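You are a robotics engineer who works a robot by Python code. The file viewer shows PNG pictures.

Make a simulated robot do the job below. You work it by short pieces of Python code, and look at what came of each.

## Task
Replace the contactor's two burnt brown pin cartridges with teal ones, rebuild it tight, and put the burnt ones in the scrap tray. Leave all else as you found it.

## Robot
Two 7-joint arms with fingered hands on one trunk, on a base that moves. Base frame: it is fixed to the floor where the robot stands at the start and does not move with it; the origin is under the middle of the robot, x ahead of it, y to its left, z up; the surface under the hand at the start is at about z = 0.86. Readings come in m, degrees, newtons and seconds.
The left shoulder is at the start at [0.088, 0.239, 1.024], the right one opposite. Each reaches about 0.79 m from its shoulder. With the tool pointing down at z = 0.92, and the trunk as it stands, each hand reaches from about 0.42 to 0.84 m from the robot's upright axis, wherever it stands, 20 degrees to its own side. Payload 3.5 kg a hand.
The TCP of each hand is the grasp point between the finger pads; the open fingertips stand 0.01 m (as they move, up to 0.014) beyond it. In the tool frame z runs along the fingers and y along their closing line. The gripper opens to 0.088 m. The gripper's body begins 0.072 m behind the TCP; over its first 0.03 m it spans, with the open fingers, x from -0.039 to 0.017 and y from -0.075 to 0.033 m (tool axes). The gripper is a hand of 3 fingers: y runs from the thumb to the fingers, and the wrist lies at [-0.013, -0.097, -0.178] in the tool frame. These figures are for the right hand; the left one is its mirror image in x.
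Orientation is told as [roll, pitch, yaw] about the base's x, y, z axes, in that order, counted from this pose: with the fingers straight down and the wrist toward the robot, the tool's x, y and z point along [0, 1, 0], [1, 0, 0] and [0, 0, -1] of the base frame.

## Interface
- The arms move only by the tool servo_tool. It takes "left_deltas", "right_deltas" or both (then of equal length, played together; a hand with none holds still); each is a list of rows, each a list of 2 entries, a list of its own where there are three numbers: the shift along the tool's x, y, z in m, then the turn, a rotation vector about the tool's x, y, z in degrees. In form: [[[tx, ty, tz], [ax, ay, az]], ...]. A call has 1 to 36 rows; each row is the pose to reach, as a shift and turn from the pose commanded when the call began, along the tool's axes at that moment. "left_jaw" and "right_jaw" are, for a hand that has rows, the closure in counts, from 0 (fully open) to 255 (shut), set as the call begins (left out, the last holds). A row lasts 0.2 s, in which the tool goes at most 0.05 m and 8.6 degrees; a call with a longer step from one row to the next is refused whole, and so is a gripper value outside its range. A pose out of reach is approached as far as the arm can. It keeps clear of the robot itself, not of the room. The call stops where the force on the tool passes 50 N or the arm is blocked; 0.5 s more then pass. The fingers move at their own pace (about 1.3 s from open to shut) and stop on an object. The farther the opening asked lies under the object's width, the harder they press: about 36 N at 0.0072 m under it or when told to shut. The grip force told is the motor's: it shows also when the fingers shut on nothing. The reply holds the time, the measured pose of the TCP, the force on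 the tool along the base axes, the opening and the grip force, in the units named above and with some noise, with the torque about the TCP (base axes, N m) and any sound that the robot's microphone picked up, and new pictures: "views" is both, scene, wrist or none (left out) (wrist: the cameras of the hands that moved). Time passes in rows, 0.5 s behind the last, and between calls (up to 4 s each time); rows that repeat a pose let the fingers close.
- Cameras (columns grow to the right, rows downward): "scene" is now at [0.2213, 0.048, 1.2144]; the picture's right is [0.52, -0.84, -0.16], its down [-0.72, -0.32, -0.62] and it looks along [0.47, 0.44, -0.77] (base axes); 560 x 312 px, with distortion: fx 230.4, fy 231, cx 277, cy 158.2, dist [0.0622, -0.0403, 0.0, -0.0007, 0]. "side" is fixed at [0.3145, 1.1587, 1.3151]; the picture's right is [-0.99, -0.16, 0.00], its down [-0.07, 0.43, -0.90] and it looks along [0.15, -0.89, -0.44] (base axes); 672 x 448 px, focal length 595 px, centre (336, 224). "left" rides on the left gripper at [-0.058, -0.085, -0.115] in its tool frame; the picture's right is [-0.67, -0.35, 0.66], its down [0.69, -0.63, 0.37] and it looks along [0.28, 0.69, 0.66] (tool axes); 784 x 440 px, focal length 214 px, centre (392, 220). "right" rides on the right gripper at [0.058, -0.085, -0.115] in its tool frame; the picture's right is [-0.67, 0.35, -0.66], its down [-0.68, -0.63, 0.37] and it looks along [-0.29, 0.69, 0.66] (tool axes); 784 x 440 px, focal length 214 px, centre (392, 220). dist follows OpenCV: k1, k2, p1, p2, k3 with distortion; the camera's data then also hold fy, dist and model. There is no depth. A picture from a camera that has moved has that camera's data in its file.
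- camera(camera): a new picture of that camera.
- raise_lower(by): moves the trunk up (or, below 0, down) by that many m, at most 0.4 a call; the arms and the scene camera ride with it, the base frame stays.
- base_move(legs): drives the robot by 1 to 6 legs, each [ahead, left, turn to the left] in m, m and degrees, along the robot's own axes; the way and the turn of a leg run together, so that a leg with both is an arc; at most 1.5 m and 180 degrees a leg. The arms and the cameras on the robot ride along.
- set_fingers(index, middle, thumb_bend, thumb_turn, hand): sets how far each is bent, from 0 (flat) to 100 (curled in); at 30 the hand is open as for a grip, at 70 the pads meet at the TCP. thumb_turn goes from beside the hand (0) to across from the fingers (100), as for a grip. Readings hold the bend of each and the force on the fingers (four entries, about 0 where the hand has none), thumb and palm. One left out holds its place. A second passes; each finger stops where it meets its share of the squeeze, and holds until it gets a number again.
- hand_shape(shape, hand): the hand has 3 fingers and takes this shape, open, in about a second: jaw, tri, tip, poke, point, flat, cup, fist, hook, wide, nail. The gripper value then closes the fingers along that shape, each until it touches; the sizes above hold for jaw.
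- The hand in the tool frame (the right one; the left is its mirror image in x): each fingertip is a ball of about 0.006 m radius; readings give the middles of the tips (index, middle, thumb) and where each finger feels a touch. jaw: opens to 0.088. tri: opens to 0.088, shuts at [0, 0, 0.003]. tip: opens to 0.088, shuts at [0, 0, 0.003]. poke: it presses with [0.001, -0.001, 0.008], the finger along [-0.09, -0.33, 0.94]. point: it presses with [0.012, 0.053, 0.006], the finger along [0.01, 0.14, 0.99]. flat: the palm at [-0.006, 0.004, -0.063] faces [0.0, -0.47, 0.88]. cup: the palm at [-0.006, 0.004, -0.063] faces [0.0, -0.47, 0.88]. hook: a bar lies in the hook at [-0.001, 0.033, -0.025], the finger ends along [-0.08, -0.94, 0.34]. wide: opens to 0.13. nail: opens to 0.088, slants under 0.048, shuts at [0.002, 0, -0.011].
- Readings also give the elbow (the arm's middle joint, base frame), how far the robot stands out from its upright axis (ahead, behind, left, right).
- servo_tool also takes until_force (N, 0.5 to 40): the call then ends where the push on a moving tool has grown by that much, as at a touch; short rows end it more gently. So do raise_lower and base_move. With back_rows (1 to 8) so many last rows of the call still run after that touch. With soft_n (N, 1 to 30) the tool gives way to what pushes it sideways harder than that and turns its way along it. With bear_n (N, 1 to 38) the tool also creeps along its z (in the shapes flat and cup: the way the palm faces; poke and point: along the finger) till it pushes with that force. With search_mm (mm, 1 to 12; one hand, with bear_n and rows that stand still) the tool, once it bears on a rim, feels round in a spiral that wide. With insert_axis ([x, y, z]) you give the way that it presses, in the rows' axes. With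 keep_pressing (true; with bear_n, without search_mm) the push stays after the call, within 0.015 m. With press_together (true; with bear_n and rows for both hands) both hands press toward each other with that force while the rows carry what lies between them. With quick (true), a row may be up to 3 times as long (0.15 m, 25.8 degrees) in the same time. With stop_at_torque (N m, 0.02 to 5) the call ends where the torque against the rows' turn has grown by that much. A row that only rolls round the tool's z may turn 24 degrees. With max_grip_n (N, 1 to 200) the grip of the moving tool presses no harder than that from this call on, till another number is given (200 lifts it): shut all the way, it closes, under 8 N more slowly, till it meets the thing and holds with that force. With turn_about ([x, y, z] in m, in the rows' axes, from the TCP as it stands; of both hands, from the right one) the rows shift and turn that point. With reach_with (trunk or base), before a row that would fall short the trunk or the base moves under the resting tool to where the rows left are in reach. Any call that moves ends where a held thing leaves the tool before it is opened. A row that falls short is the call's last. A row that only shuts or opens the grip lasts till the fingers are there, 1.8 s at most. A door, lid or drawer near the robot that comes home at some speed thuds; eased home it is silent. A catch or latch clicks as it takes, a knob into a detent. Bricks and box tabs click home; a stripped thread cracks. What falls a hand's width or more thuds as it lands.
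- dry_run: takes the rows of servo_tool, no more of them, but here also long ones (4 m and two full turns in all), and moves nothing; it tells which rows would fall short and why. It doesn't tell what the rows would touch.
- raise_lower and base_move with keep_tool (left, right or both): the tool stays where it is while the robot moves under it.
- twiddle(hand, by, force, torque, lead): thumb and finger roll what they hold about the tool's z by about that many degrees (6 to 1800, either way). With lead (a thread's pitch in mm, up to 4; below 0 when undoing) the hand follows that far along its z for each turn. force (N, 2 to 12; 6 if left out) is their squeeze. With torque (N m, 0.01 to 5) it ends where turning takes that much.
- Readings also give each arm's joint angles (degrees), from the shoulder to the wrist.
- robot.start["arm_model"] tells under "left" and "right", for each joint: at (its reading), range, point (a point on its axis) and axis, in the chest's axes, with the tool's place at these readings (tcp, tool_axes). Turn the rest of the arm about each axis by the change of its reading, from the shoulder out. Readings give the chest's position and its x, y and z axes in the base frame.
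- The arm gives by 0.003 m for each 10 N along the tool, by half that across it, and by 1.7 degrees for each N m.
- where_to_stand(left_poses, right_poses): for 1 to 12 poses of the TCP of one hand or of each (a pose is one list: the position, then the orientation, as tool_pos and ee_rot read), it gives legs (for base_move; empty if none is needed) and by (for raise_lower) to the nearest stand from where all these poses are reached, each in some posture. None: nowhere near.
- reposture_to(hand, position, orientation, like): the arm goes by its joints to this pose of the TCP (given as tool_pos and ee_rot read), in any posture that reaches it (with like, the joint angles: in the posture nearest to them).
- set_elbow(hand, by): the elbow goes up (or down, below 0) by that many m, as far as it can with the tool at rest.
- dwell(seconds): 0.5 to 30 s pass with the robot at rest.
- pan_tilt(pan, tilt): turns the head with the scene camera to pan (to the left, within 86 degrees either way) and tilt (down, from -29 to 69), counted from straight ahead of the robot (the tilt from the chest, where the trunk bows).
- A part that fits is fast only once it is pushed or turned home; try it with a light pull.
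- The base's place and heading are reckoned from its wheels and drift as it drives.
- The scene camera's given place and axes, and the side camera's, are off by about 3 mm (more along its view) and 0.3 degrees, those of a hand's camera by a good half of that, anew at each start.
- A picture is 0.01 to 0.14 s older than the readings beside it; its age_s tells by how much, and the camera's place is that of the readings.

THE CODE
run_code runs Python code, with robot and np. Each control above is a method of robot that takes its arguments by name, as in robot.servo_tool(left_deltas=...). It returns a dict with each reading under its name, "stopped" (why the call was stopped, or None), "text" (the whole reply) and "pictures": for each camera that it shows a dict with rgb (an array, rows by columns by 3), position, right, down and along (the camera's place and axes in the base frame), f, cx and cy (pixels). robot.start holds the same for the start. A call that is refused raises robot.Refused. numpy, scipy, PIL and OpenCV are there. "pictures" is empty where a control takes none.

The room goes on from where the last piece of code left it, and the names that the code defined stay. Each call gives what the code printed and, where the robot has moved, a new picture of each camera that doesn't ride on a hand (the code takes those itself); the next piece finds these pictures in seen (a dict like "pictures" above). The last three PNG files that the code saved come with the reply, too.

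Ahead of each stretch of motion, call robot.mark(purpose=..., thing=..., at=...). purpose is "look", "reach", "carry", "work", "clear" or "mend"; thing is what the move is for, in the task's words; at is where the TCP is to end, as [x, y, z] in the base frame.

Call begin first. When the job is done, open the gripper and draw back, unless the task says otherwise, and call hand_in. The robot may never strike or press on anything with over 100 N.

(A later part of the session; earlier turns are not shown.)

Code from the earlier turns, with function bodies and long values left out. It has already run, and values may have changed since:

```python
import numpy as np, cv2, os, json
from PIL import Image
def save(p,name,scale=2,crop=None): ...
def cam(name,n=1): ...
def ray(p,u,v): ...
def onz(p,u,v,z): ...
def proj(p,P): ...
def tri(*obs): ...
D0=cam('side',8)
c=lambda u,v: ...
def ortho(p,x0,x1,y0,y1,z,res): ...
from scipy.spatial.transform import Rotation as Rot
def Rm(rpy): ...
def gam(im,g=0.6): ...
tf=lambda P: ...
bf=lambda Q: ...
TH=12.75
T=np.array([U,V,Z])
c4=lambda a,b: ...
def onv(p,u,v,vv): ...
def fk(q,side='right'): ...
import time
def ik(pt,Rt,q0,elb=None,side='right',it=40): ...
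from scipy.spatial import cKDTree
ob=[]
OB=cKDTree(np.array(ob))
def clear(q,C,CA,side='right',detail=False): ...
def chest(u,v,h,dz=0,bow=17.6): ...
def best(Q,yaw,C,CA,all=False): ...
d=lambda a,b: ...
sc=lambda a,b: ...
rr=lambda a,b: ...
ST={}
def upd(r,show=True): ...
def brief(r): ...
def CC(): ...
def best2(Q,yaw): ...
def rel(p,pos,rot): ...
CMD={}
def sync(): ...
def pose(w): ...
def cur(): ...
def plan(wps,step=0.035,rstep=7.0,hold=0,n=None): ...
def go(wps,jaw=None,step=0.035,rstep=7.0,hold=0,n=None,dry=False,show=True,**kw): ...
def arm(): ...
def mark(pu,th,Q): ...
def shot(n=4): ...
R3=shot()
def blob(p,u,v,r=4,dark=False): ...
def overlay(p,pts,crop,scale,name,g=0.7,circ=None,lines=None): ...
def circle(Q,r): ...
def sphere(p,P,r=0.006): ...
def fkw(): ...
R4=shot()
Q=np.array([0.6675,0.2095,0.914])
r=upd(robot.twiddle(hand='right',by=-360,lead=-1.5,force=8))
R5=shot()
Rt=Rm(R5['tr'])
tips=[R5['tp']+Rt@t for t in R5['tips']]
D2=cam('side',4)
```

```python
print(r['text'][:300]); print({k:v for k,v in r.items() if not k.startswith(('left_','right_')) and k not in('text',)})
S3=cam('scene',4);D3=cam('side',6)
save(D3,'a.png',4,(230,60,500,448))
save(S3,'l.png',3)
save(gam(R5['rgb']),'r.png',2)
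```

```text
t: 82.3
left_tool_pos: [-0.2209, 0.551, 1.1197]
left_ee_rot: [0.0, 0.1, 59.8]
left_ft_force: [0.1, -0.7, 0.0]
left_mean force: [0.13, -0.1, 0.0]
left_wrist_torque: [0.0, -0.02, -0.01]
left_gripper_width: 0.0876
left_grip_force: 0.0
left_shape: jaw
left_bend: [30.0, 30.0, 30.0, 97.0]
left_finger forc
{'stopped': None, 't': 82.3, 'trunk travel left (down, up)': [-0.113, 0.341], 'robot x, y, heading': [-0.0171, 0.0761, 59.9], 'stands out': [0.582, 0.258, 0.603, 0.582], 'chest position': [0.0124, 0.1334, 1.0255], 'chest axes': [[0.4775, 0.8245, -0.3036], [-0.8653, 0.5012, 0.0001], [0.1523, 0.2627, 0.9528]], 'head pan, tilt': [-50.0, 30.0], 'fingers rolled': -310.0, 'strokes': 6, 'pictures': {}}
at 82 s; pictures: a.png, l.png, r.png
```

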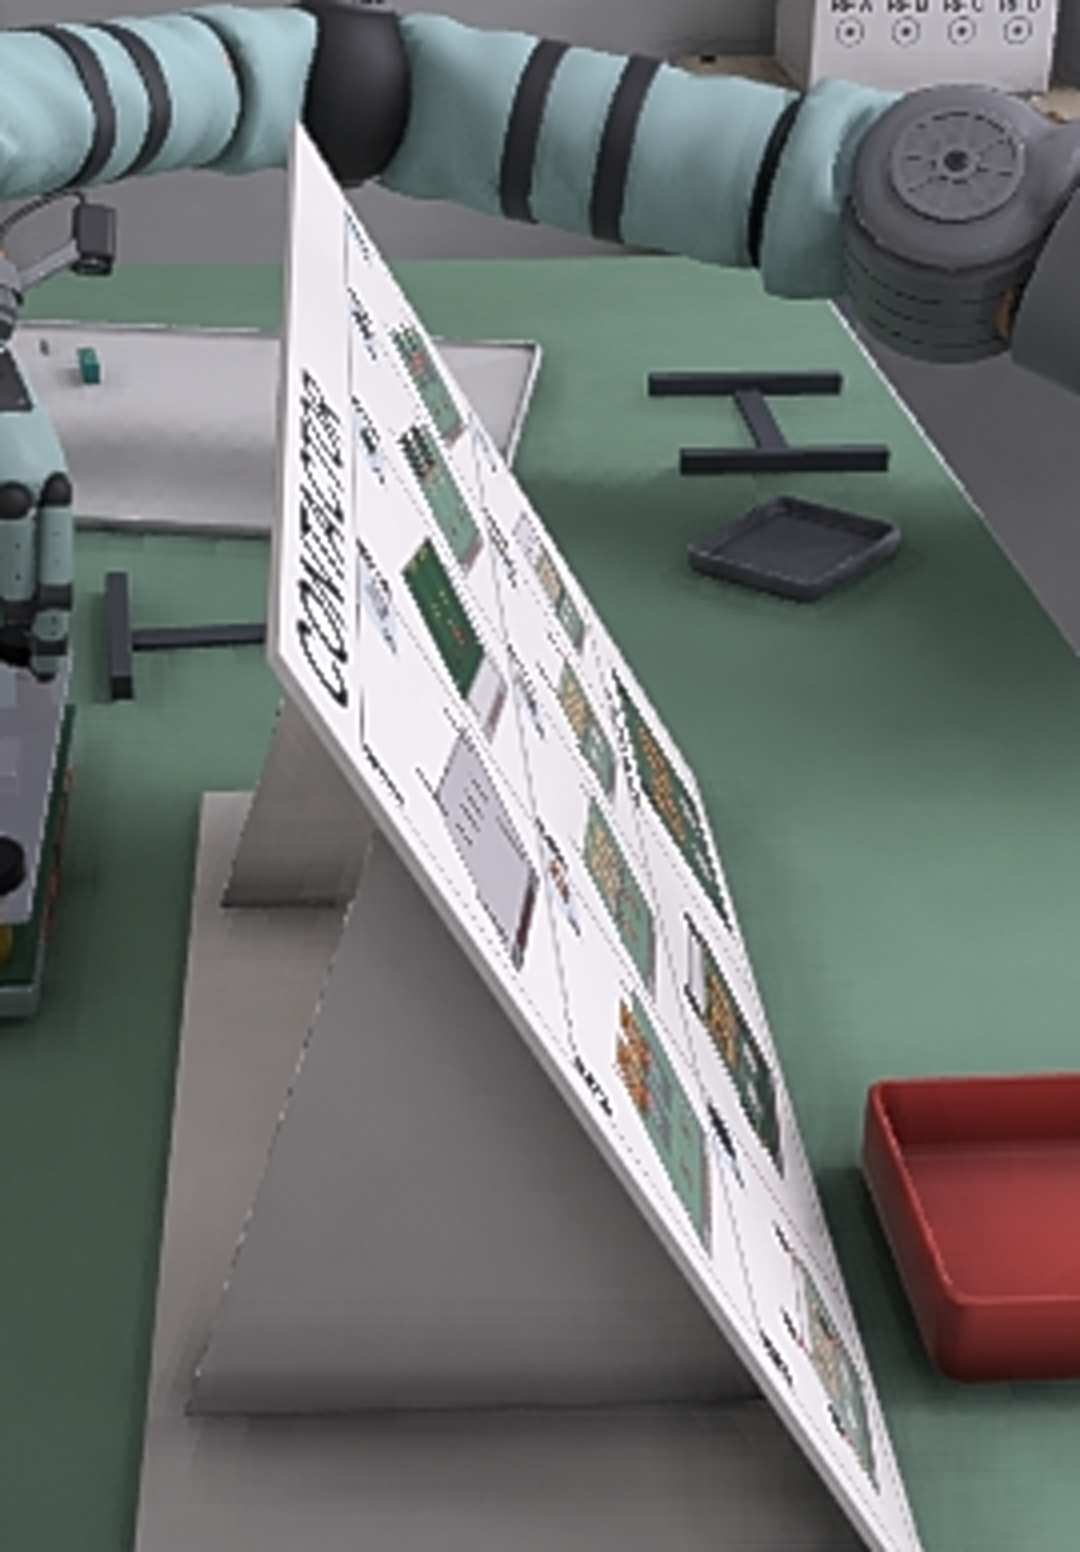

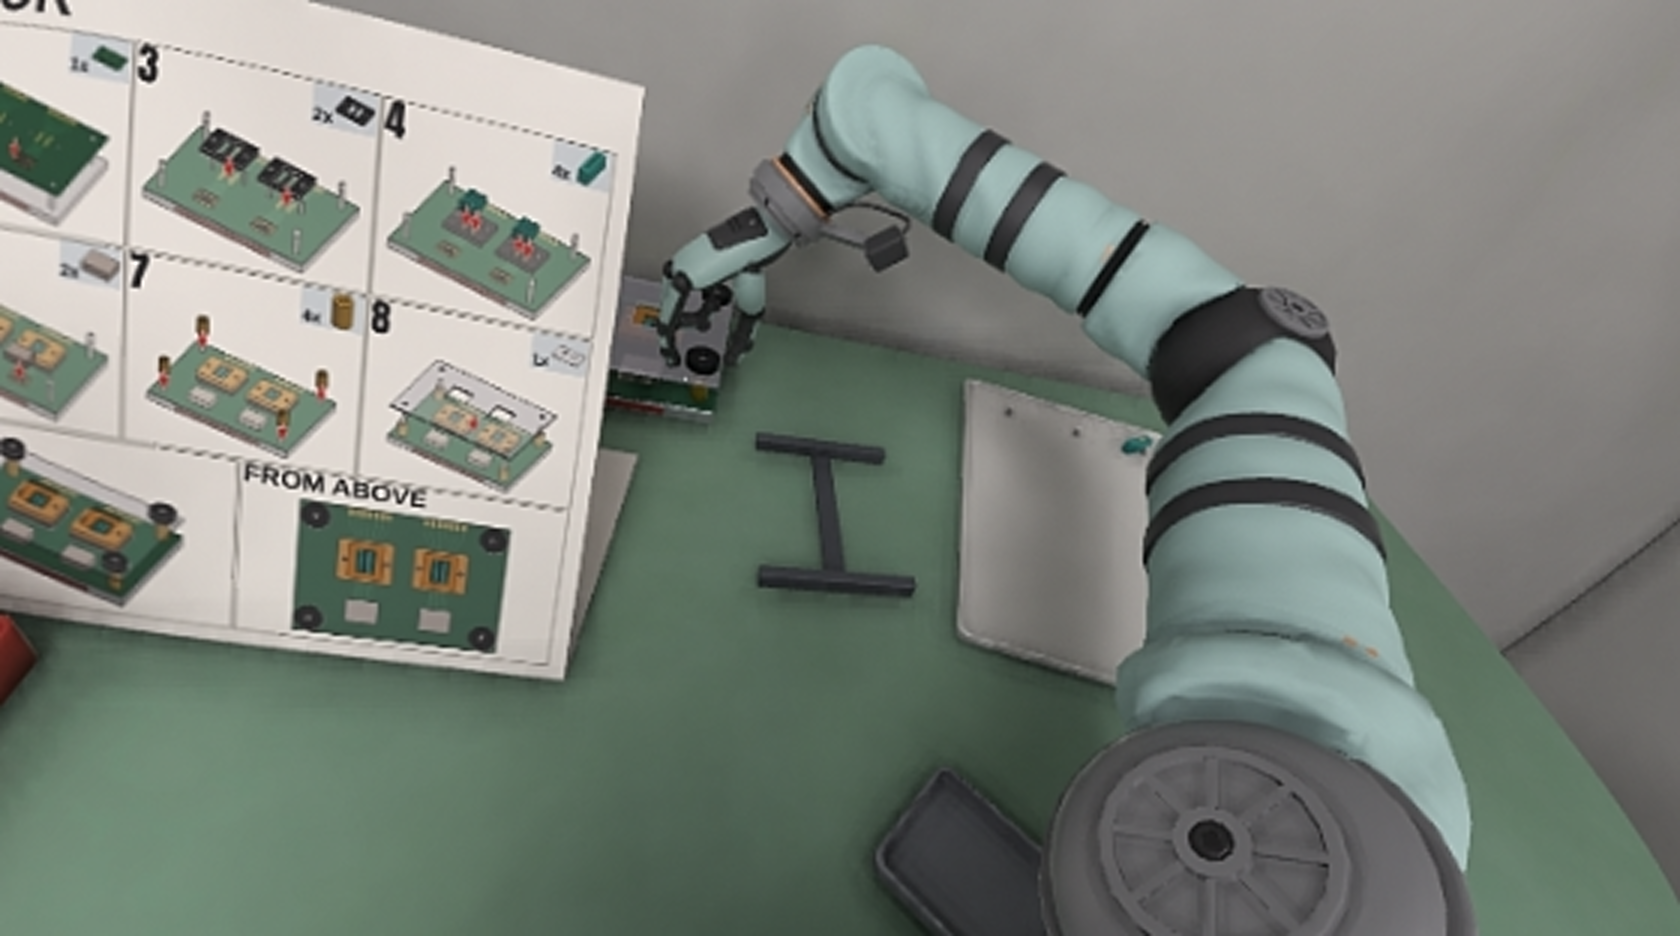

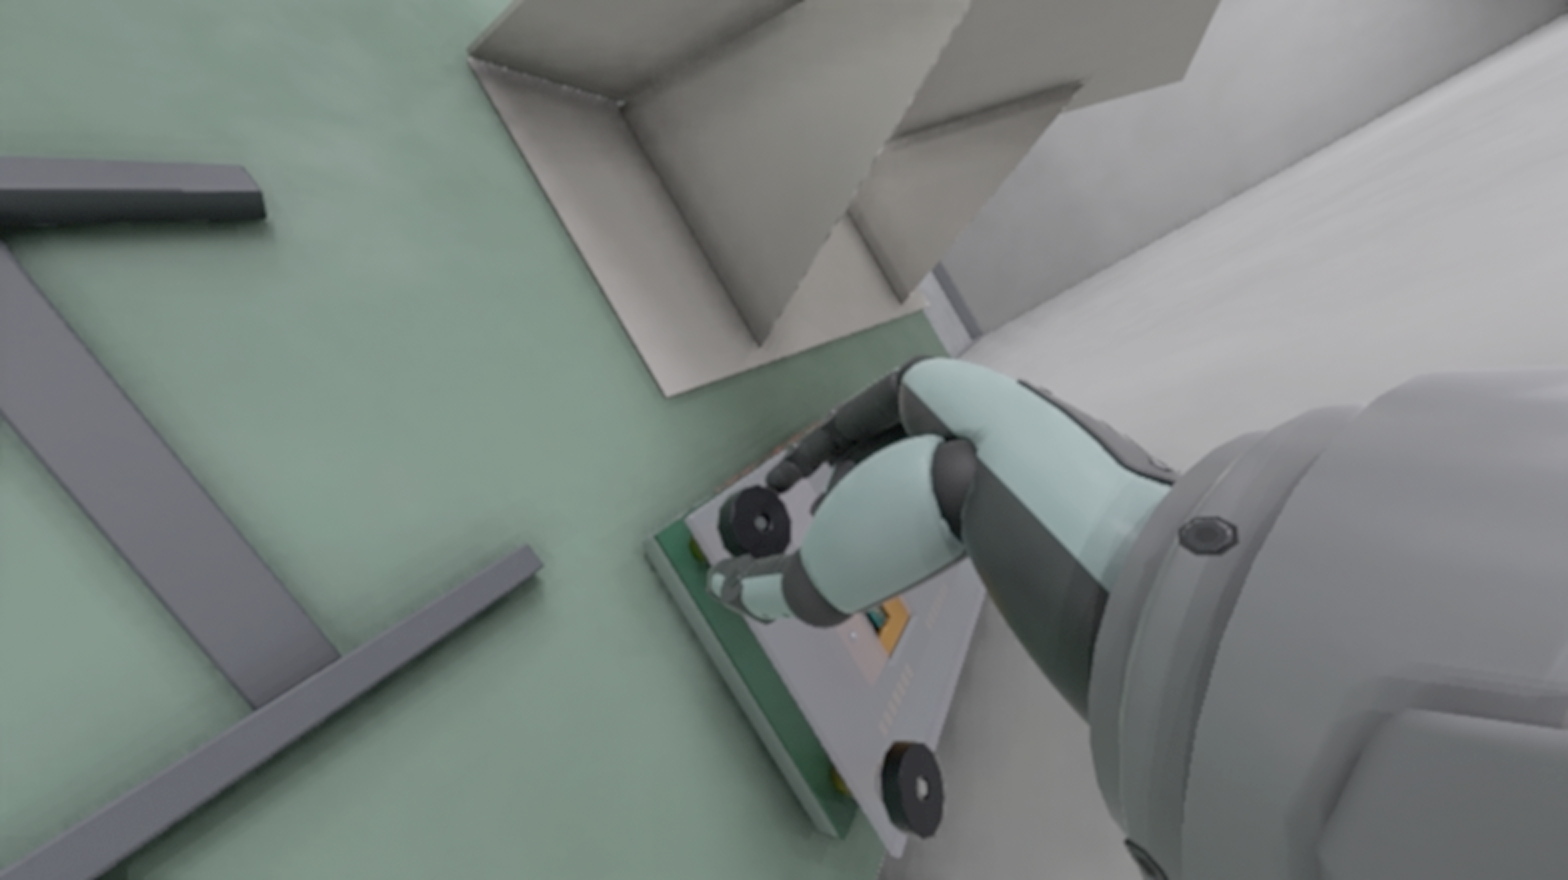

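```python
print('TR',tf(onz(D3,*c4(298,122),1.125)),'was',tf(onz(D0,*c4(232,88),1.125)))
print('TL',tf(onz(D3,*c4(279,655),1.125)),'was',tf(onz(D0,*c4(203,540),1.125)))
print('foot',[tf(onz(D3,*c4(*x),0.863)) for x in [(202,793),(187,1412),(222,905)]],'was',[tf(onz(D0,*c4(*x),0.863)) for x in [(148,732),(134,1280),(168,832)]])
print('hand cam foot',tf(onz(R5,667/2,397/2,0.862)),'was',tf(onz(R3,550/2,537/2,0.862)), tf(onz(R5,468/2,52/2,0.864)),'was',tf(onz(R3,76/2,172/2,0.864)))
C,CA=CC();q=np.array([87.3,102.7,-69.5,94.3,143.1,-65.7,-18.4])
for yaw in range(110,-45,-10):
    q,e=ik(CA.T@(bf([0.6675,0.21,0.915])-C),CA.T@Rm([0,0,yaw+TH]),q)
    print(yaw,q.round(),round(e,3),{k:round(float(v),3) for k,v in clear(q,C,CA,detail=True).items()})
```

```text
TR [0.558  0.2508 1.125 ] was [0.5811 0.1971 1.125 ]
TL [0.5661 0.6675 1.125 ] was [0.5813 0.6129 1.125 ]
foot [array([0.6014, 0.2472, 0.863 ]), array([0.5969, 0.5817, 0.863 ]), array([0.5922, 0.3301, 0.863 ])] was [array([0.6247, 0.1947, 0.863 ]), array([0.6135, 0.529 , 0.863 ]), array([0.6135, 0.2768, 0.863 ])]
hand cam foot [0.5996 0.2434 0.862 ] was [0.6231 0.1927 0.862 ] [0.4067 0.2487 0.864 ] was [0.4281 0.1942 0.864 ]
110 [ 88.  96. -69.  84. 157. -81. -37.] 0.0 {'upper': 0.096, 'fore': 0.16, 'fore2': 0.095, 'wrist': 0.095, 'cam': 0.108, 'palm': 0.083, 'thumb': 0.121}
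100 [ 88. 100. -70.  89. 151. -73. -29.] 0.0 {'upper': 0.096, 'fore': 0.166, 'fore2': 0.102, 'wrist': 0.098, 'cam': 0.093, 'palm': 0.084, 'thumb': 0.119}
90 [ 88. 102. -71.  94. 143. -65. -19.] 0.0 {'upper': 0.096, 'fore': 0.171, 'fore2': 0.091, 'wrist': 0.089, 'cam': 0.077, 'palm': 0.085, 'thumb': 0.114}
80 [ 89. 104. -72.  99. 134. -59.  -6.] 0.0 {'upper': 0.097, 'fore': 0.176, 'fore2': 0.079, 'wrist': 0.079, 'cam': 0.061, 'palm': 0.085, 'thumb': 0.108}
70 [ 90. 106. -72. 103. 123. -57.  10.] 0.0 {'upper': 0.097, 'fore': 0.179, 'fore2': 0.067, 'wrist': 0.067, 'cam': 0.044, 'palm': 0.077, 'thumb': 0.102}
60 [ 91. 106. -73. 107. 113. -57.  28.] 0.0 {'upper': 0.097, 'fore': 0.18, 'fore2': 0.054, 'wrist': 0.054, 'cam': 0.028, 'palm': 0.068, 'thumb': 0.097}
50 [ 91. 106. -73. 110. 104. -60.  46.] 0.0 {'upper': 0.097, 'fore': 0.181, 'fore2': 0.04, 'wrist': 0.04, 'cam': 0.016, 'palm': 0.057, 'thumb': 0.091}
40 [ 92. 105. -72. 112.  98. -66.  63.] 0.0 {'upper': 0.098, 'fore': 0.18, 'fore2': 0.025, 'wrist': 0.025, 'cam': 0.011, 'palm': 0.047, 'thumb': 0.086}
30 [ 93. 103. -73. 114.  95. -74.  79.] 0.0 {'upper': 0.098, 'fore': 0.179, 'fore2': 0.009, 'wrist': 0.009, 'cam': 0.011, 'palm': 0.038, 'thumb': 0.082}
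20 [ 95. 101. -73. 115.  94. -84.  94.] 0.0 {'upper': 0.098, 'fore': 0.174, 'fore2': -0.007, 'wrist': -0.007, 'cam': 0.014, 'palm': 0.03, 'thumb': 0.075}
10 [ 97.  98. -74. 114.  96. -94. 109.] 0.0 {'upper': 0.099, 'fore': 0.159, 'fore2': -0.023, 'wrist': -0.023, 'cam': 0.006, 'palm': 0.023, 'thumb': 0.068}
0 [  98.   95.  -75.  113.   99. -103.  123.] 0.0 {'upper': 0.1, 'fore': 0.143, 'fore2': -0.033, 'wrist': -0.033, 'cam': -0.002, 'palm': 0.02, 'thumb': 0.062}
-10 [ 101.   92.  -77.  111.  104. -113.  136.] 0.0 {'upper': 0.1, 'fore': 0.126, 'fore2': -0.035, 'wrist': -0.034, 'cam': 0.008, 'palm': 0.019, 'thumb': 0.056}
-20 [ 104.   89.  -80.  108.  110. -122.  150.] 0.0 {'upper': 0.101, 'fore': 0.109, 'fore2': -0.034, 'wrist': -0.032, 'cam': 0.02, 'palm': 0.02, 'thumb': 0.051}
-30 [ 107.   86.  -83.  105.  118. -129.  163.] 0.0 {'upper': 0.102, 'fore': 0.092, 'fore2': -0.033, 'wrist': -0.028, 'cam': 0.03, 'palm': 0.022, 'thumb': 0.047}
-40 [ 122.   83. -103.  101.  123. -126.  169.] 0.005 {'upper': 0.107, 'fore': 0.075, 'fore2': -0.036, 'wrist': -0.021, 'cam': 0.037, 'palm': 0.025, 'thumb': 0.045}
at 82 s; pictures: none, as the robot has not moved
```

```python
def setboard(du,dv,ang=0):
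    global OB
    o=np.array(ob);c=np.array([0.52,0.403,0]);o=(o-c)@Rot.from_euler('z',ang,degrees=True).as_matrix().T+c+[du,dv,0];OB=cKDTree(o)
setboard(-0.0193,0.054,-1.1)
from scipy.ndimage import map_coordinates
from scipy.optimize import least_squares
def samp(p,uv,ch=None):
    g=p['rgb'].astype(float); g=g.mean(2) if ch is None else g@np.array(ch,float)
    return map_coordinates(g,[uv[...,1]-0.5,uv[...,0]-0.5],order=1,mode='nearest')
def oview(p,c,half,z,res=0.0001,g=0.6,grid=0.005,halfv=None):
    hv=halfv or half
    us=np.arange(c[0]+half,c[0]-half,-res); vs=np.arange(c[1]+hv,c[1]-hv,-res)
    A,B=np.meshgrid(us,vs,indexing='ij')
    uv=(proj(p,bf(np.stack([A,B,np.full_like(A,z)],-1)))-0.5).astype(np.float32)
    im=gam(cv2.remap(p['rgb'],uv[...,0],uv[...,1],cv2.INTER_CUBIC),g).copy()
    if grid:
        for a in np.arange(np.ceil((c[0]-half)/grid)*grid,c[0]+half,grid):
            for b in np.arange(np.ceil((c[1]-hv)/grid)*grid,c[1]+hv,grid):
                cv2.circle(im,(int(round((c[1]+hv-b)/res)),int(round((c[0]+half-a)/res))),1,(255,0,0),-1)
            if abs(a*100-round(a*100))<1e-6: cv2.putText(im,'%d'%round(a*1000),(2,int((c[0]+half-a)/res)+4),0,0.4,(255,255,0),1)
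        for b in np.arange(np.ceil((c[1]-hv)/0.01)*0.01,c[1]+hv,0.01): cv2.putText(im,'%d'%round(b*1000),(int((c[1]+hv-b)/res)-12,12),0,0.4,(255,255,0),1)
    return im
ims=[oview(p,[0.6675,0.2095],0.025,0.914,g=0.45) for p in (R3,R4,R5)]
ims2=[oview(p,[0.779,0.2095],0.025,0.914,g=0.45) for p in (R3,R4,R5)]
Image.fromarray(np.vstack([np.hstack(ims),np.hstack(ims2)])).save('a.png')
```

```text
at 82 s; pictures: a.png
```

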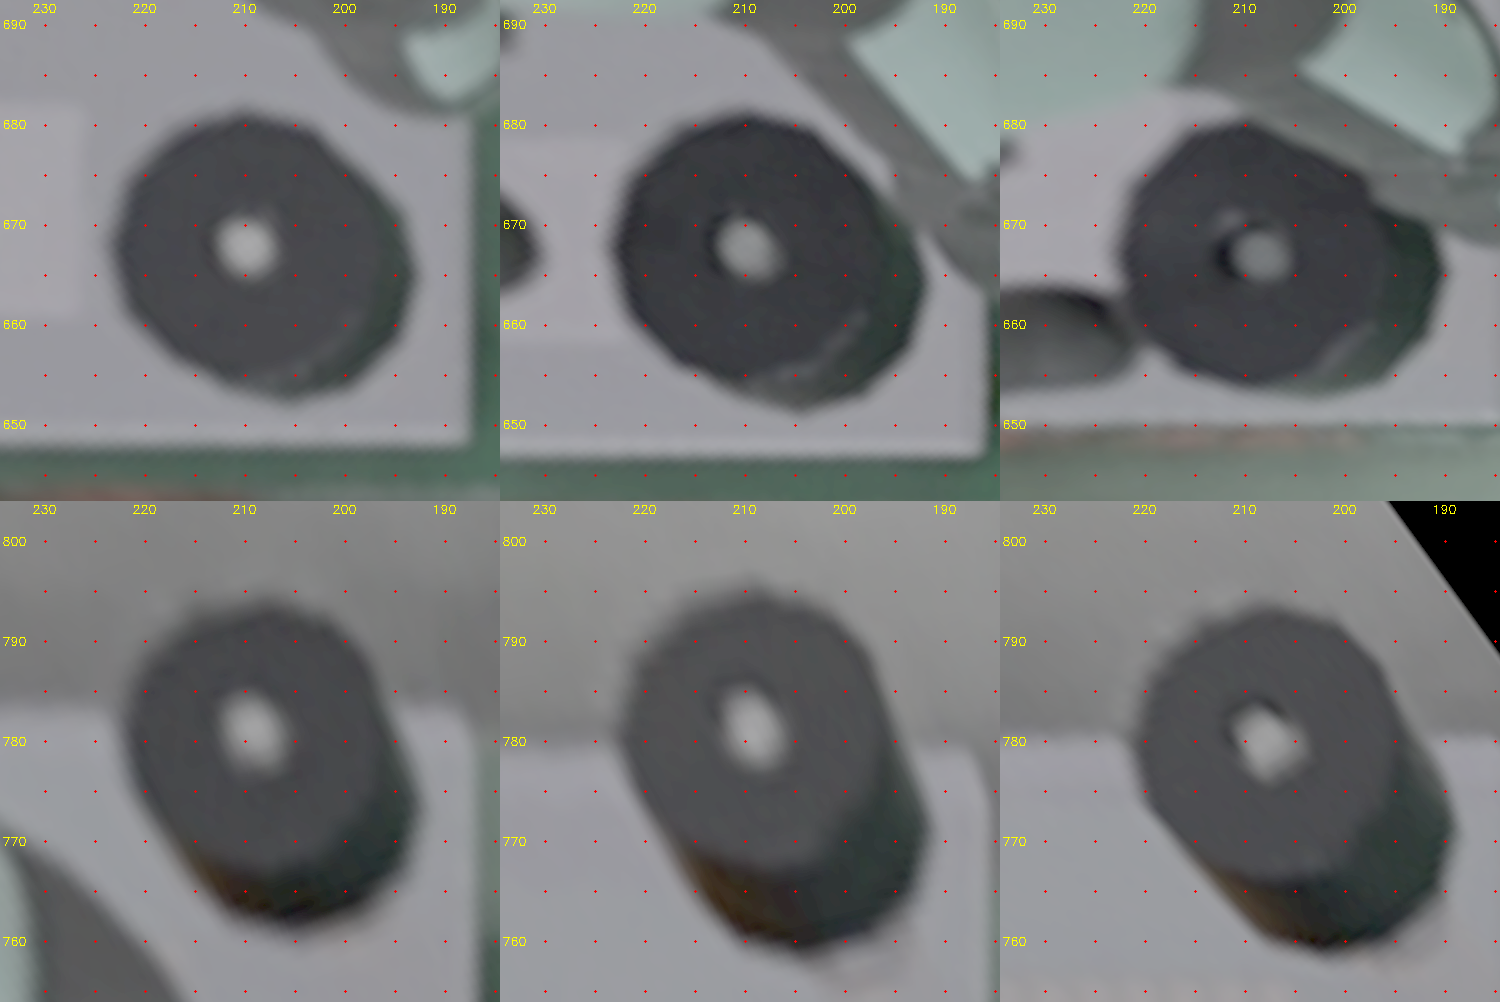

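```python
def yawnow(): return cur()[3]
def roll(Q,y1,jaw=None,first=True,per=22,hold=0,**kw):
    # turn about the vertical to yaw y1, ending at Q
    p1,R1=pose([*Q,y1]);dp=CMD['R'].T@(p1-CMD['p']);rv=Rot.from_matrix(CMD['R'].T@R1).as_rotvec(degrees=True)
    pure=np.linalg.norm(dp)<1e-6 and np.abs(rv[:2]).max()<1e-3
    N=max(1,int(np.ceil(np.linalg.norm(rv)/per)))
    rows=[[[0,0,0],[0,0,0]]] if first else []
    rows+=[[[round(float(a),5) for a in dp*k/N],[round(float(a),3) for a in rv*k/N]] for k in range(1,N+1)]
    rows+=[rows[-1]]*hold
    if jaw is not None: kw['right_jaw']=int(jaw)
    r=upd(robot.servo_tool(right_deltas=rows,**kw),False)
    if r['stopped']: print('STOPPED',r['stopped']);sync()
    else: CMD['p']=p1;CMD['R']=R1
    return r
def pinchc():
    t=np.array(ST['right_fingertips']);return tf(np.array(ST['right_tool_pos'])+Rm(ST['right_ee_rot'])@((t[0]+t[2])/2))
def line(tag=''):
    e=ST['right_ee_rot'];print(tag,'t',ST['t'],tf(ST['right_tool_pos']),e[:2],round(e[2]-TH,1),'F',tf(ST.get('right_ft_force')).round(1),'tz',ST['right_wrist_torque'][2],'w',ST['right_gripper_width'],'g',ST['right_grip_force'],'pc',pinchc())
def scan(Q,yaws,q=None):
    C,CA=CC();q=np.array(ST['right_joint angles'] if q is None else q)
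    for yaw in yaws:
        q,e=ik(CA.T@(bf(Q)-C),CA.T@Rm([0,0,yaw+TH]),q);d=clear(q,C,CA,detail=True);k=min(d,key=d.get)
        print(yaw,q.round(),round(e,3),k,round(d[k],3))
scan([0.6675,0.21,0.915],[125,110,90,70,50,40,30])
print(robot.dry_run(right_deltas=[[[0,0,0],[0,0,-15]]])['text'].split('\n')[0])
N_RR=np.array([0.6675,0.209,0.9160])
mark('work','first thumb nut',N_RR)
roll(N_RR,100,jaw=140,first=False,per=8);line('a')
roll(N_RR,45,first=False,per=20);line('b');arm()
roll(N_RR,45,jaw=255,first=False,max_grip_n=10);line('c');print(ST['right_fingertips'],ST.get('right_touch'))
roll(N_RR,125,first=False,per=20);line('d');arm();print(ST['right_fingertips'],ST.get('right_touch'))
roll(N_RR+[0,0,0.0015],125,first=False,hold=2);line('e');print(ST.get('right_mean force'),ST['right_fingertips'],ST.get('right_touch'))
```

```text
125 [  72.   87.  -43.   75.  159. -104.  -37.] 0.0 fore2 0.074
110 [ 68.  92. -42.  83. 152. -88. -29.] 0.0 upper 0.09
90 [ 65.  99. -42.  93. 140. -70. -14.] 0.0 upper 0.09
70 [ 65. 104. -45. 102. 123. -60.  12.] 0.0 upper 0.09
50 [ 67. 105. -46. 109. 105. -63.  47.] 0.0 cam 0.064
40 [ 69. 104. -47. 111.  99. -70.  64.] 0.0 cam 0.05
30 [ 71. 102. -47. 113.  96. -79.  80.] 0.0 cam 0.039
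every row is in reach
a t 83.2 [0.6671 0.2087 0.9163] [-0.1, -0.1] 100.0 F [0.5 0.3 0.8] tz -0.01 w 0.0371 g 0.0 pc [0.6674 0.2083 0.9129]
b t 84.2 [0.6672 0.2097 0.9161] [0.1, -0.3] 45.1 F [0.5 0.4 0. ] tz -0.01 w 0.0372 g 0.1 pc [0.667  0.2093 0.9127]
    q [67.1, 105.3, -45.1, 111.1, 101.7, -65.7, 54.9] elbow [ 0.506 -0.141  1.102] clear cam 0.056 trunk -0.113
c t 85.7 [0.6666 0.208  0.9152] [0.1, -0.2] 45.1 F [-1.5 -0.4 -0.4] tz -0.02 w 0.0208 g 10.3 pc [0.6658 0.2065 0.9128]
[[-0.0004, 0.0153, 0.0031], [-0.0082, -0.0027, -0.0436], [-0.0006, -0.0187, 0.0017]] [[0.0004, 0.0115, 0.0031], None, [-0.0001, -0.0137, 0.0025]]
d t 87.1 [0.666  0.208  0.9161] [-0.5, 0.0] 124.8 F [-0.2  0.3  1.4] tz -0.04 w 0.0197 g 9.7 pc [0.6665 0.2059 0.9132]
    q [71.1, 87.8, -42.2, 75.9, 159.1, -103.0, -37.3] elbow [ 0.54  -0.075  1.05 ] clear fore2 0.078 trunk -0.113
[[-0.0001, 0.0143, 0.0038], [-0.0071, -0.0026, -0.0486], [0.0018, -0.0183, 0.0019]] [[-0.0003, 0.012, 0.0043], None, [0.0016, -0.0151, 0.0022]]
e t 87.8 [0.6665 0.2084 0.9169] [-0.2, 0.0] 125.1 F [-1.3 -0.7 -3.1] tz -0.03 w 0.0198 g 10.2 pc [0.667  0.2063 0.914 ]
[-1.74, -1.92, -2.83] [[-0.0001, 0.0143, 0.0038], [-0.0071, -0.0026, -0.0486], [0.0018, -0.0183, 0.0019]] [[-0.0004, 0.0114, 0.0045], None, [0.0018, -0.0144, 0.0022]]
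at 88 s; pictures: scene, side
```

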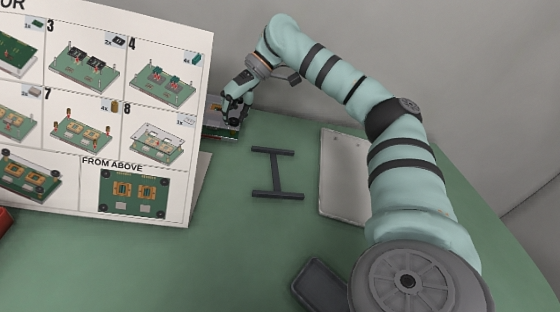

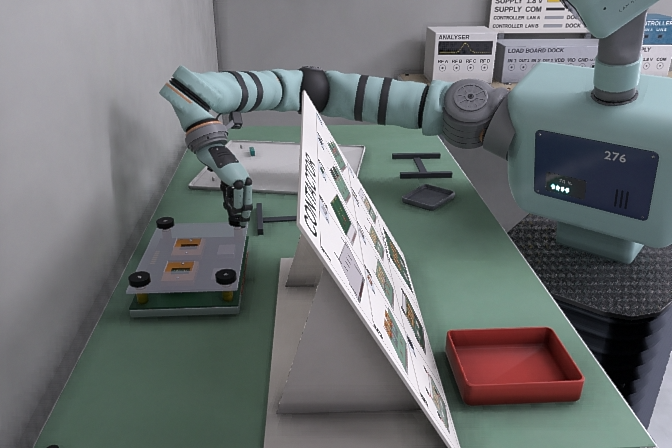

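```python
TURN={'RR':310+80}
def undo(name,N,z0,y0,y1,nmax,pitch=0.0012,pull=0.0016,grip=10,verbose=False):
    for i in range(nmax):
        z=z0+pitch*TURN[name]/360
        roll([*N,z],y0,jaw=145,per=22)
        TURN[name]+=y1-y0
        roll([*N,z0+pitch*TURN[name]/360+pull],y1,jaw=255,per=22,hold=2,max_grip_n=grip)
        f=tf(ST['right_mean force']);tc=ST.get('right_touch')
        print(TURN[name],'t',ST['t'],'z',ST['right_tool_pos'][2],'F',f.round(1),'w',ST['right_gripper_width'],'tz',ST['right_wrist_torque'][2],tc,{k:v for k,v in ST.items() if 'sound' in k or 'heard' in k})
        if ST['stopped'] or f[2]>-1.2 or ST['right_gripper_width']<0.015: return True
    return False
t0=time.time()
done=undo('RR',[0.6667,0.2082],0.9145,40,125,8);print(done,time.time()-t0);arm()
R6=shot()
overlay(R6,[bf(Q)],(315,205,435,325),8,'r.png',lines=[circle(Q,0.013)])
D2=cam('side',4)
overlay(D2,[bf(Q)],(205,170,275,250),10,'a.png',lines=[circle(Q,0.013)]);
```

```text
475 t 92.9 z 0.9165 F [-1.5 -2.1 -1.4] w 0.0203 tz -0.07 [[0.0003, 0.012, 0.0031], None, [0.0014, -0.0137, 0.0024]] {}
560 t 98.0 z 0.917 F [ 0.5  1.4 -2.3] w 0.02 tz 0.0 [[0.0011, 0.0134, 0.0028], None, [-0.0008, -0.0135, 0.0034]] {}
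645 t 103.0 z 0.917 F [-0.3  0.8 -0.6] w 0.0189 tz -0.04 [[0.0008, 0.0122, 0.0042], None, [-0.0001, -0.0146, 0.002]] {}
True 48.146955490112305
    q [73.3, 89.0, -44.4, 76.4, 160.4, -102.9, -37.4] elbow [ 0.543 -0.08   1.053] clear fore2 0.077 trunk -0.113
at 103 s; pictures: scene, side, r.png, a.png
```

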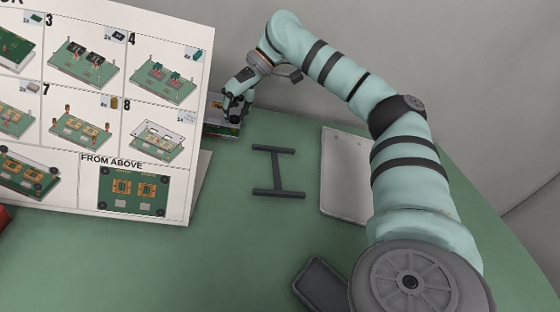

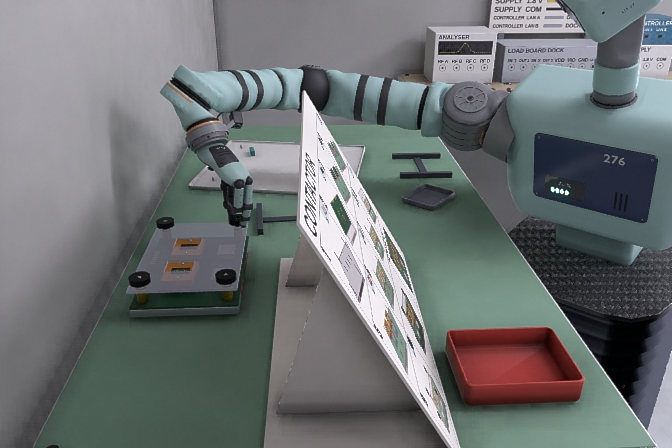

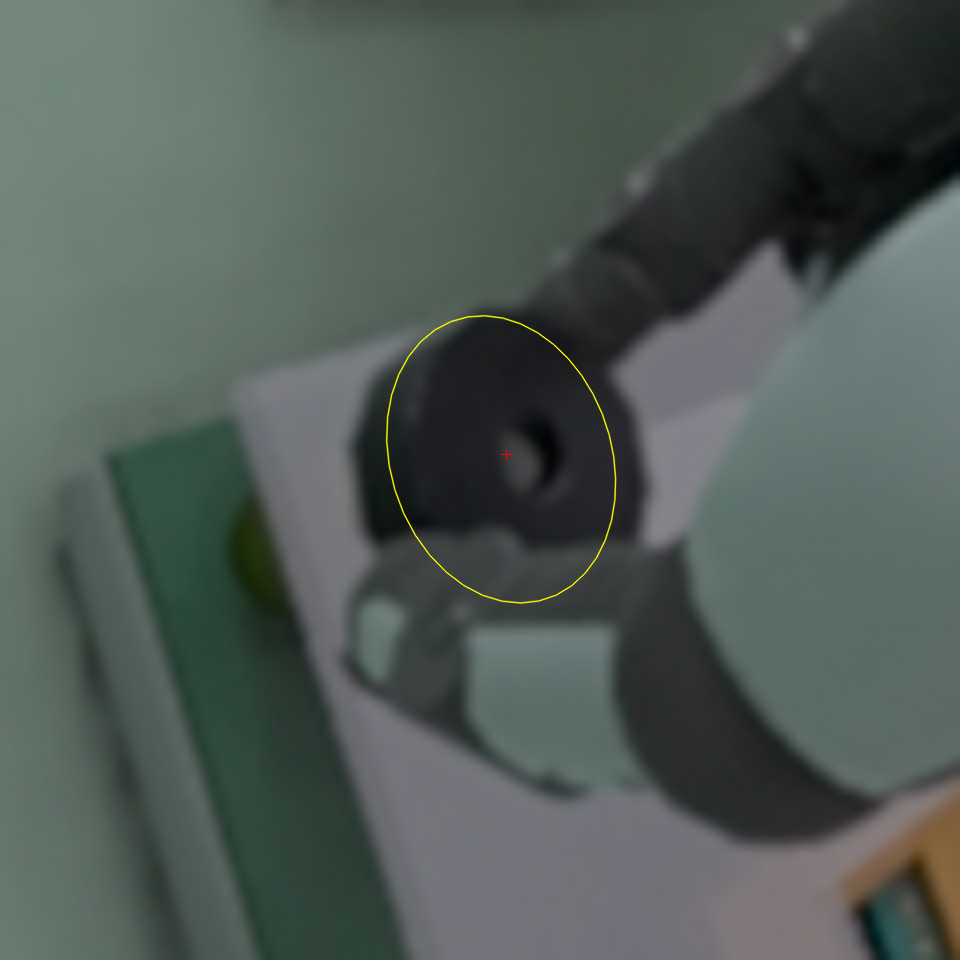

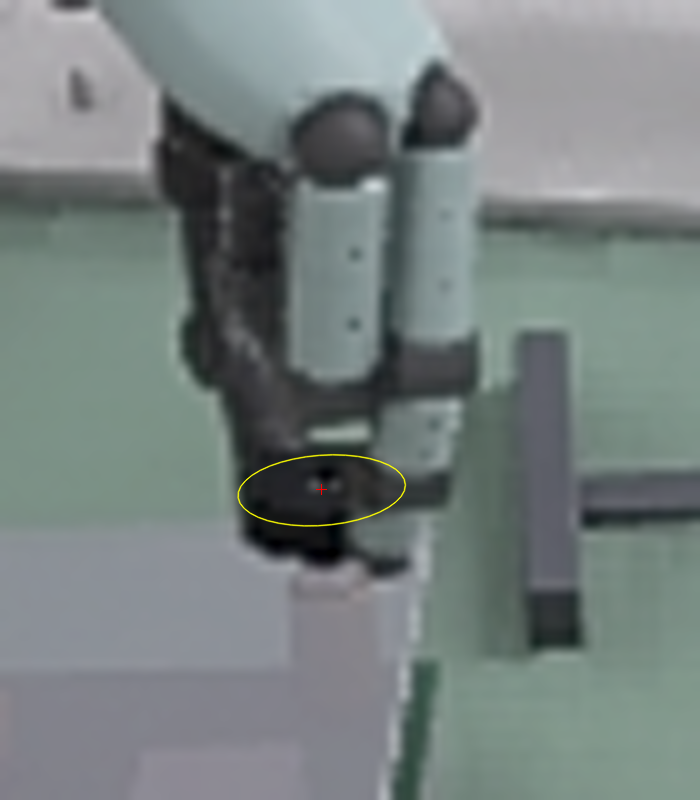

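```python
c=cur();r=go([c[0],c[1],c[2]+0.003,c[3]],n=2,hold=2);print(tf(ST['right_mean force']),ST.get('right_touch'))
R6=shot()
overlay(R6,[bf(Q)],(315,205,435,325),6,'r.png',lines=[circle(Q,0.013)]);
```

```text
t 103.9 uvz [0.6666 0.2082 0.9192] rot -0.2 0.0 124.7 F [-0.9  0.5 -8.6] tq [0.04, 0.0, -0.04] w 0.0184 g 9.7 ff [9.4, 0.0, 0.1, 0.1, 8.7, 0.0]
    {"right joints allow a turn about the tool's z of": [160.0, -10.0]}
    q [73.5, 89.2, -44.4, 76.4, 160.5, -103.1, -37.0] elbow [ 0.541 -0.08   1.054] clear fore2 0.077 trunk -0.113
[-1.0103  0.1568 -7.56  ] [[0.0015, 0.0125, 0.0035], None, [-0.0004, -0.0137, 0.0017]]
at 104 s; pictures: scene, side, r.png
```

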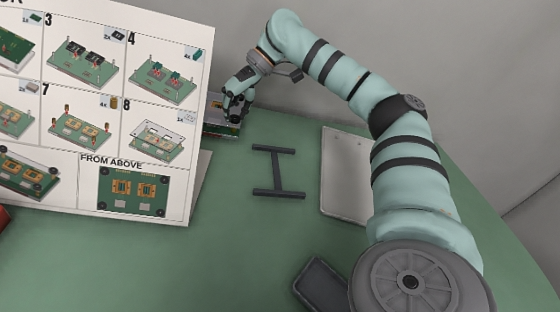

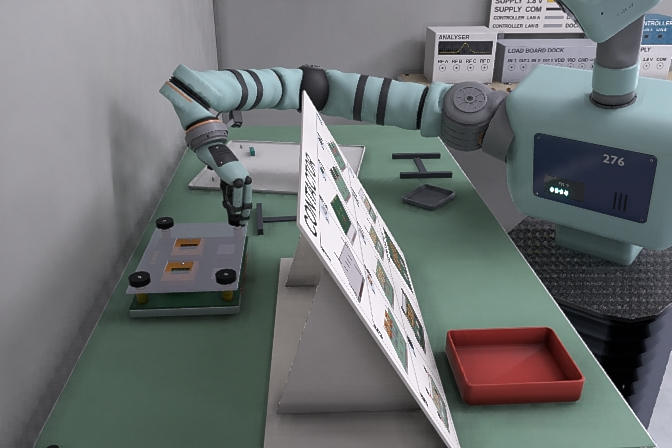

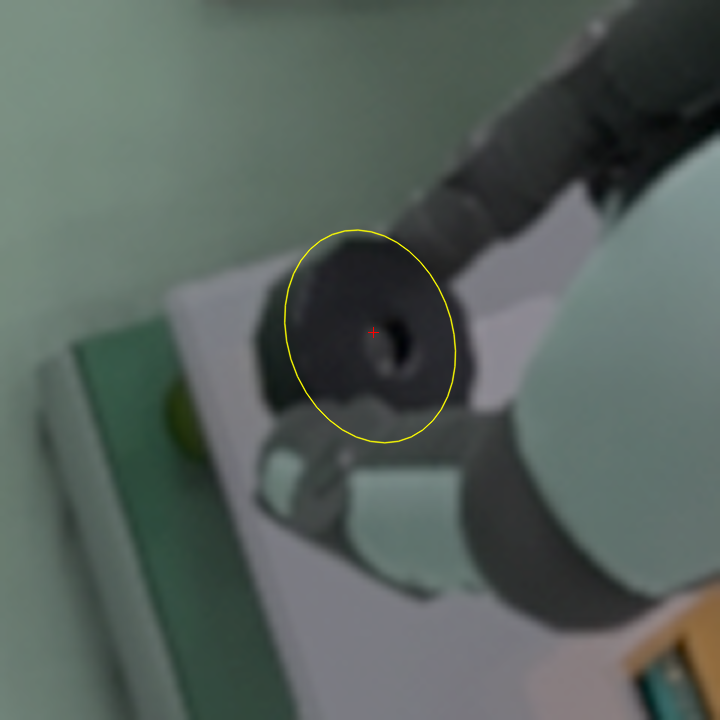

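```python
TIP=np.array([0.0002,0.0290,0.0088])
def tcp_for(tipQ,yaw,tip=None):
    return np.array(tipQ)-T@Rm([0,0,yaw+TH])@(TIP if tip is None else tip)
def dial(N,turns,yaw,a0,rad=0.009,per=12,bear=3.0):
    n=int(round(abs(turns)*per));sg=np.sign(turns)
    rows=[]
    for k in range(1,n+1):
        a=np.radians(a0+sg*360*k/per);a_=np.radians(a0)
        d=rad*np.array([np.cos(a)-np.cos(a_),np.sin(a)-np.sin(a_),0])
        rows.append([[round(float(x),5) for x in CMD['R'].T@bf(d)],[0,0,0]])
    p=CMD['p']+bf(d);R=CMD['R']
    r=upd(robot.servo_tool(right_deltas=rows,bear_n=bear))
    if r['stopped']: sync()
    else: CMD['p']=np.r_[p[:2],ST['right_tool_pos'][2]+ST['right_ft_force'][2]*-0.0003]
    print('   touch',ST.get('right_touch'),ST['right_fingertips'][0])
    return r
N=np.array([0.6667,0.2082]);yaw=110
a0=yaw;st=np.r_[N+0.009*np.array([np.cos(np.radians(a0)),np.sin(np.radians(a0))]),0.9162]
P=tcp_for(st,yaw)
c=cur()
go([[c[0],c[1],c[2],c[3]],[c[0],c[1],0.929,118],[P[0],P[1],P[2]+0.004,yaw],[P[0],P[1],P[2]-0.0005,yaw]],jaw=118,step=0.008,n=7,until_force=3)
print(ST['right_fingertips'],ST.get('right_touch'))
R7=shot()
overlay(R7,[bf(Q)],(315,185,455,325),6,'r.png',lines=[circle(Q,0.013)]);
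```

```text
STOPPED: stopped in row 7 (right hand): the force on the tool changed by as much as was asked; the commanded pose now lies on the row's line, as far along as the tool got
t 106.3 uvz [0.6729 0.1908 0.927 ] rot 0.0 0.0 110.0 F [-0.2  0.   0.2] tq [0.02, 0.04, 0.02] w 0.0479 g 0.1 ff [0.5, 0.0, 0.0, 0.0, 0.0, 0.0]
    {"right joints allow a turn about the tool's z of": [140.0, -20.0], 'stopped in row 7 (right hand)': "the force on the tool changed by as much as was asked; the commanded pose now lies on the row's line, as far along as the tool got"}
    q [68.6, 96.8, -43.3, 82.4, 156.5, -90.1, -31.9] elbow [ 0.529 -0.114  1.073] clear upper 0.089 trunk -0.113
[[-0.0002, 0.0302, 0.0028], [-0.0077, -0.0033, -0.0402], [0.0, -0.0316, 0.0027]] [[-0.0042, 0.0324, 0.0093], None, None]
at 106 s; pictures: scene, side, r.png
```

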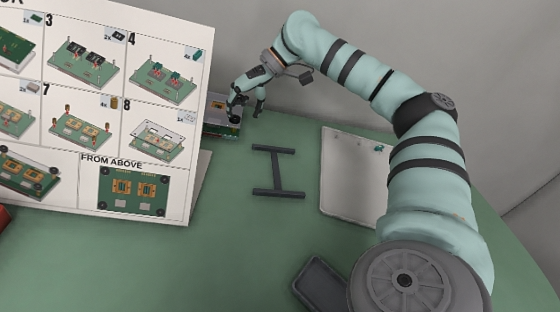

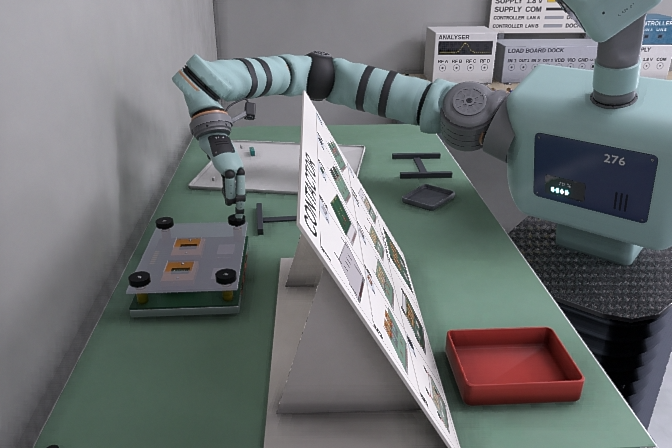

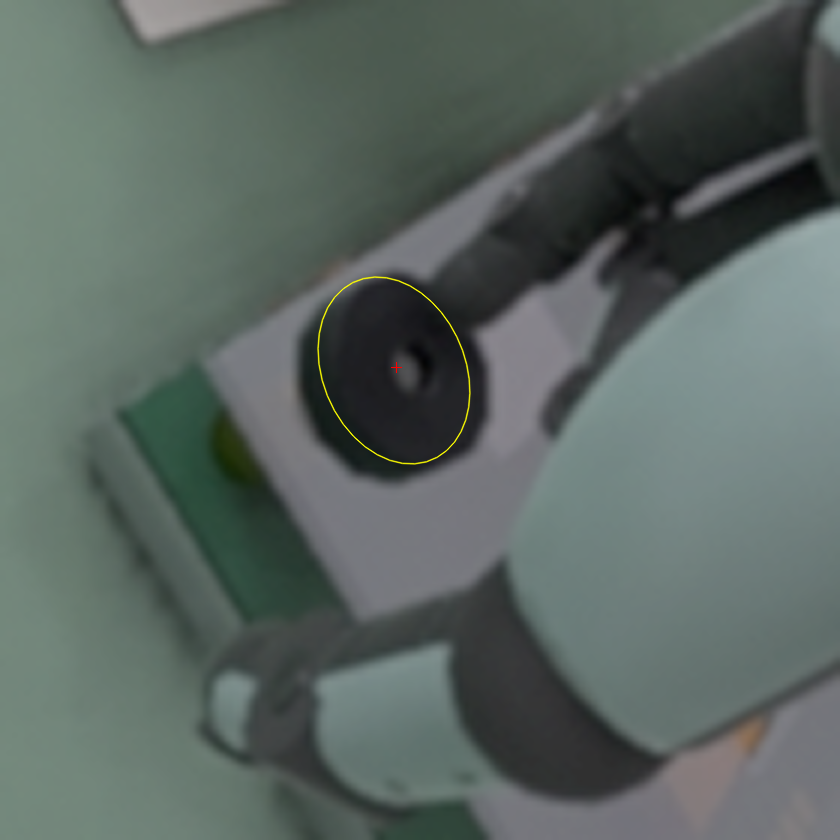

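```python
TIP=np.array([0.0,0.0302,0.0090])
P=tcp_for(np.r_[st[:2],0.918],yaw)
go([P[0],P[1],0.9268,yaw],n=1)
r=dial(N,2,yaw,a0)
R8=shot()
Image.fromarray(np.hstack([oview(p,[0.6675,0.2095],0.03,0.9034,g=0.45) for p in (R7,R8)])).save('r.png')
D2=cam('side',4)
overlay(D2,[bf(Q)],(205,170,275,250),10,'a.png',lines=[circle(Q,0.013)]);
```

```text
t 107.0 uvz [0.6744 0.1871 0.9274] rot -0.1 -0.1 110.0 F [1.6 1.  3.6] tq [0.09, 0.06, -0.06] w 0.049 g 0.0 ff [3.2, 0.0, 0.0, 0.1, 0.1, 0.0]
    {"right joints allow a turn about the tool's z of": [140.0, -20.0]}
    q [68.2, 97.2, -43.2, 82.3, 157.0, -90.1, -32.3] elbow [ 0.524 -0.115  1.072] clear upper 0.089 trunk -0.113
t 112.2 uvz [0.6748 0.1853 0.9289] rot -0.1 -0.1 110.0 F [ 1.3 -1.6  3.9] tq [0.08, 0.04, -0.03] w 0.0503 g 0.1 ff [3.1, 0.0, 0.0, 0.1, 0.1, 0.1]
    {"right joints allow a turn about the tool's z of": [140.0, -20.0]}
   touch [[0.0023, 0.0348, 0.01], None, None] [-0.0005, 0.0319, 0.0039]
at 112 s; pictures: scene, side, r.png, a.png
```

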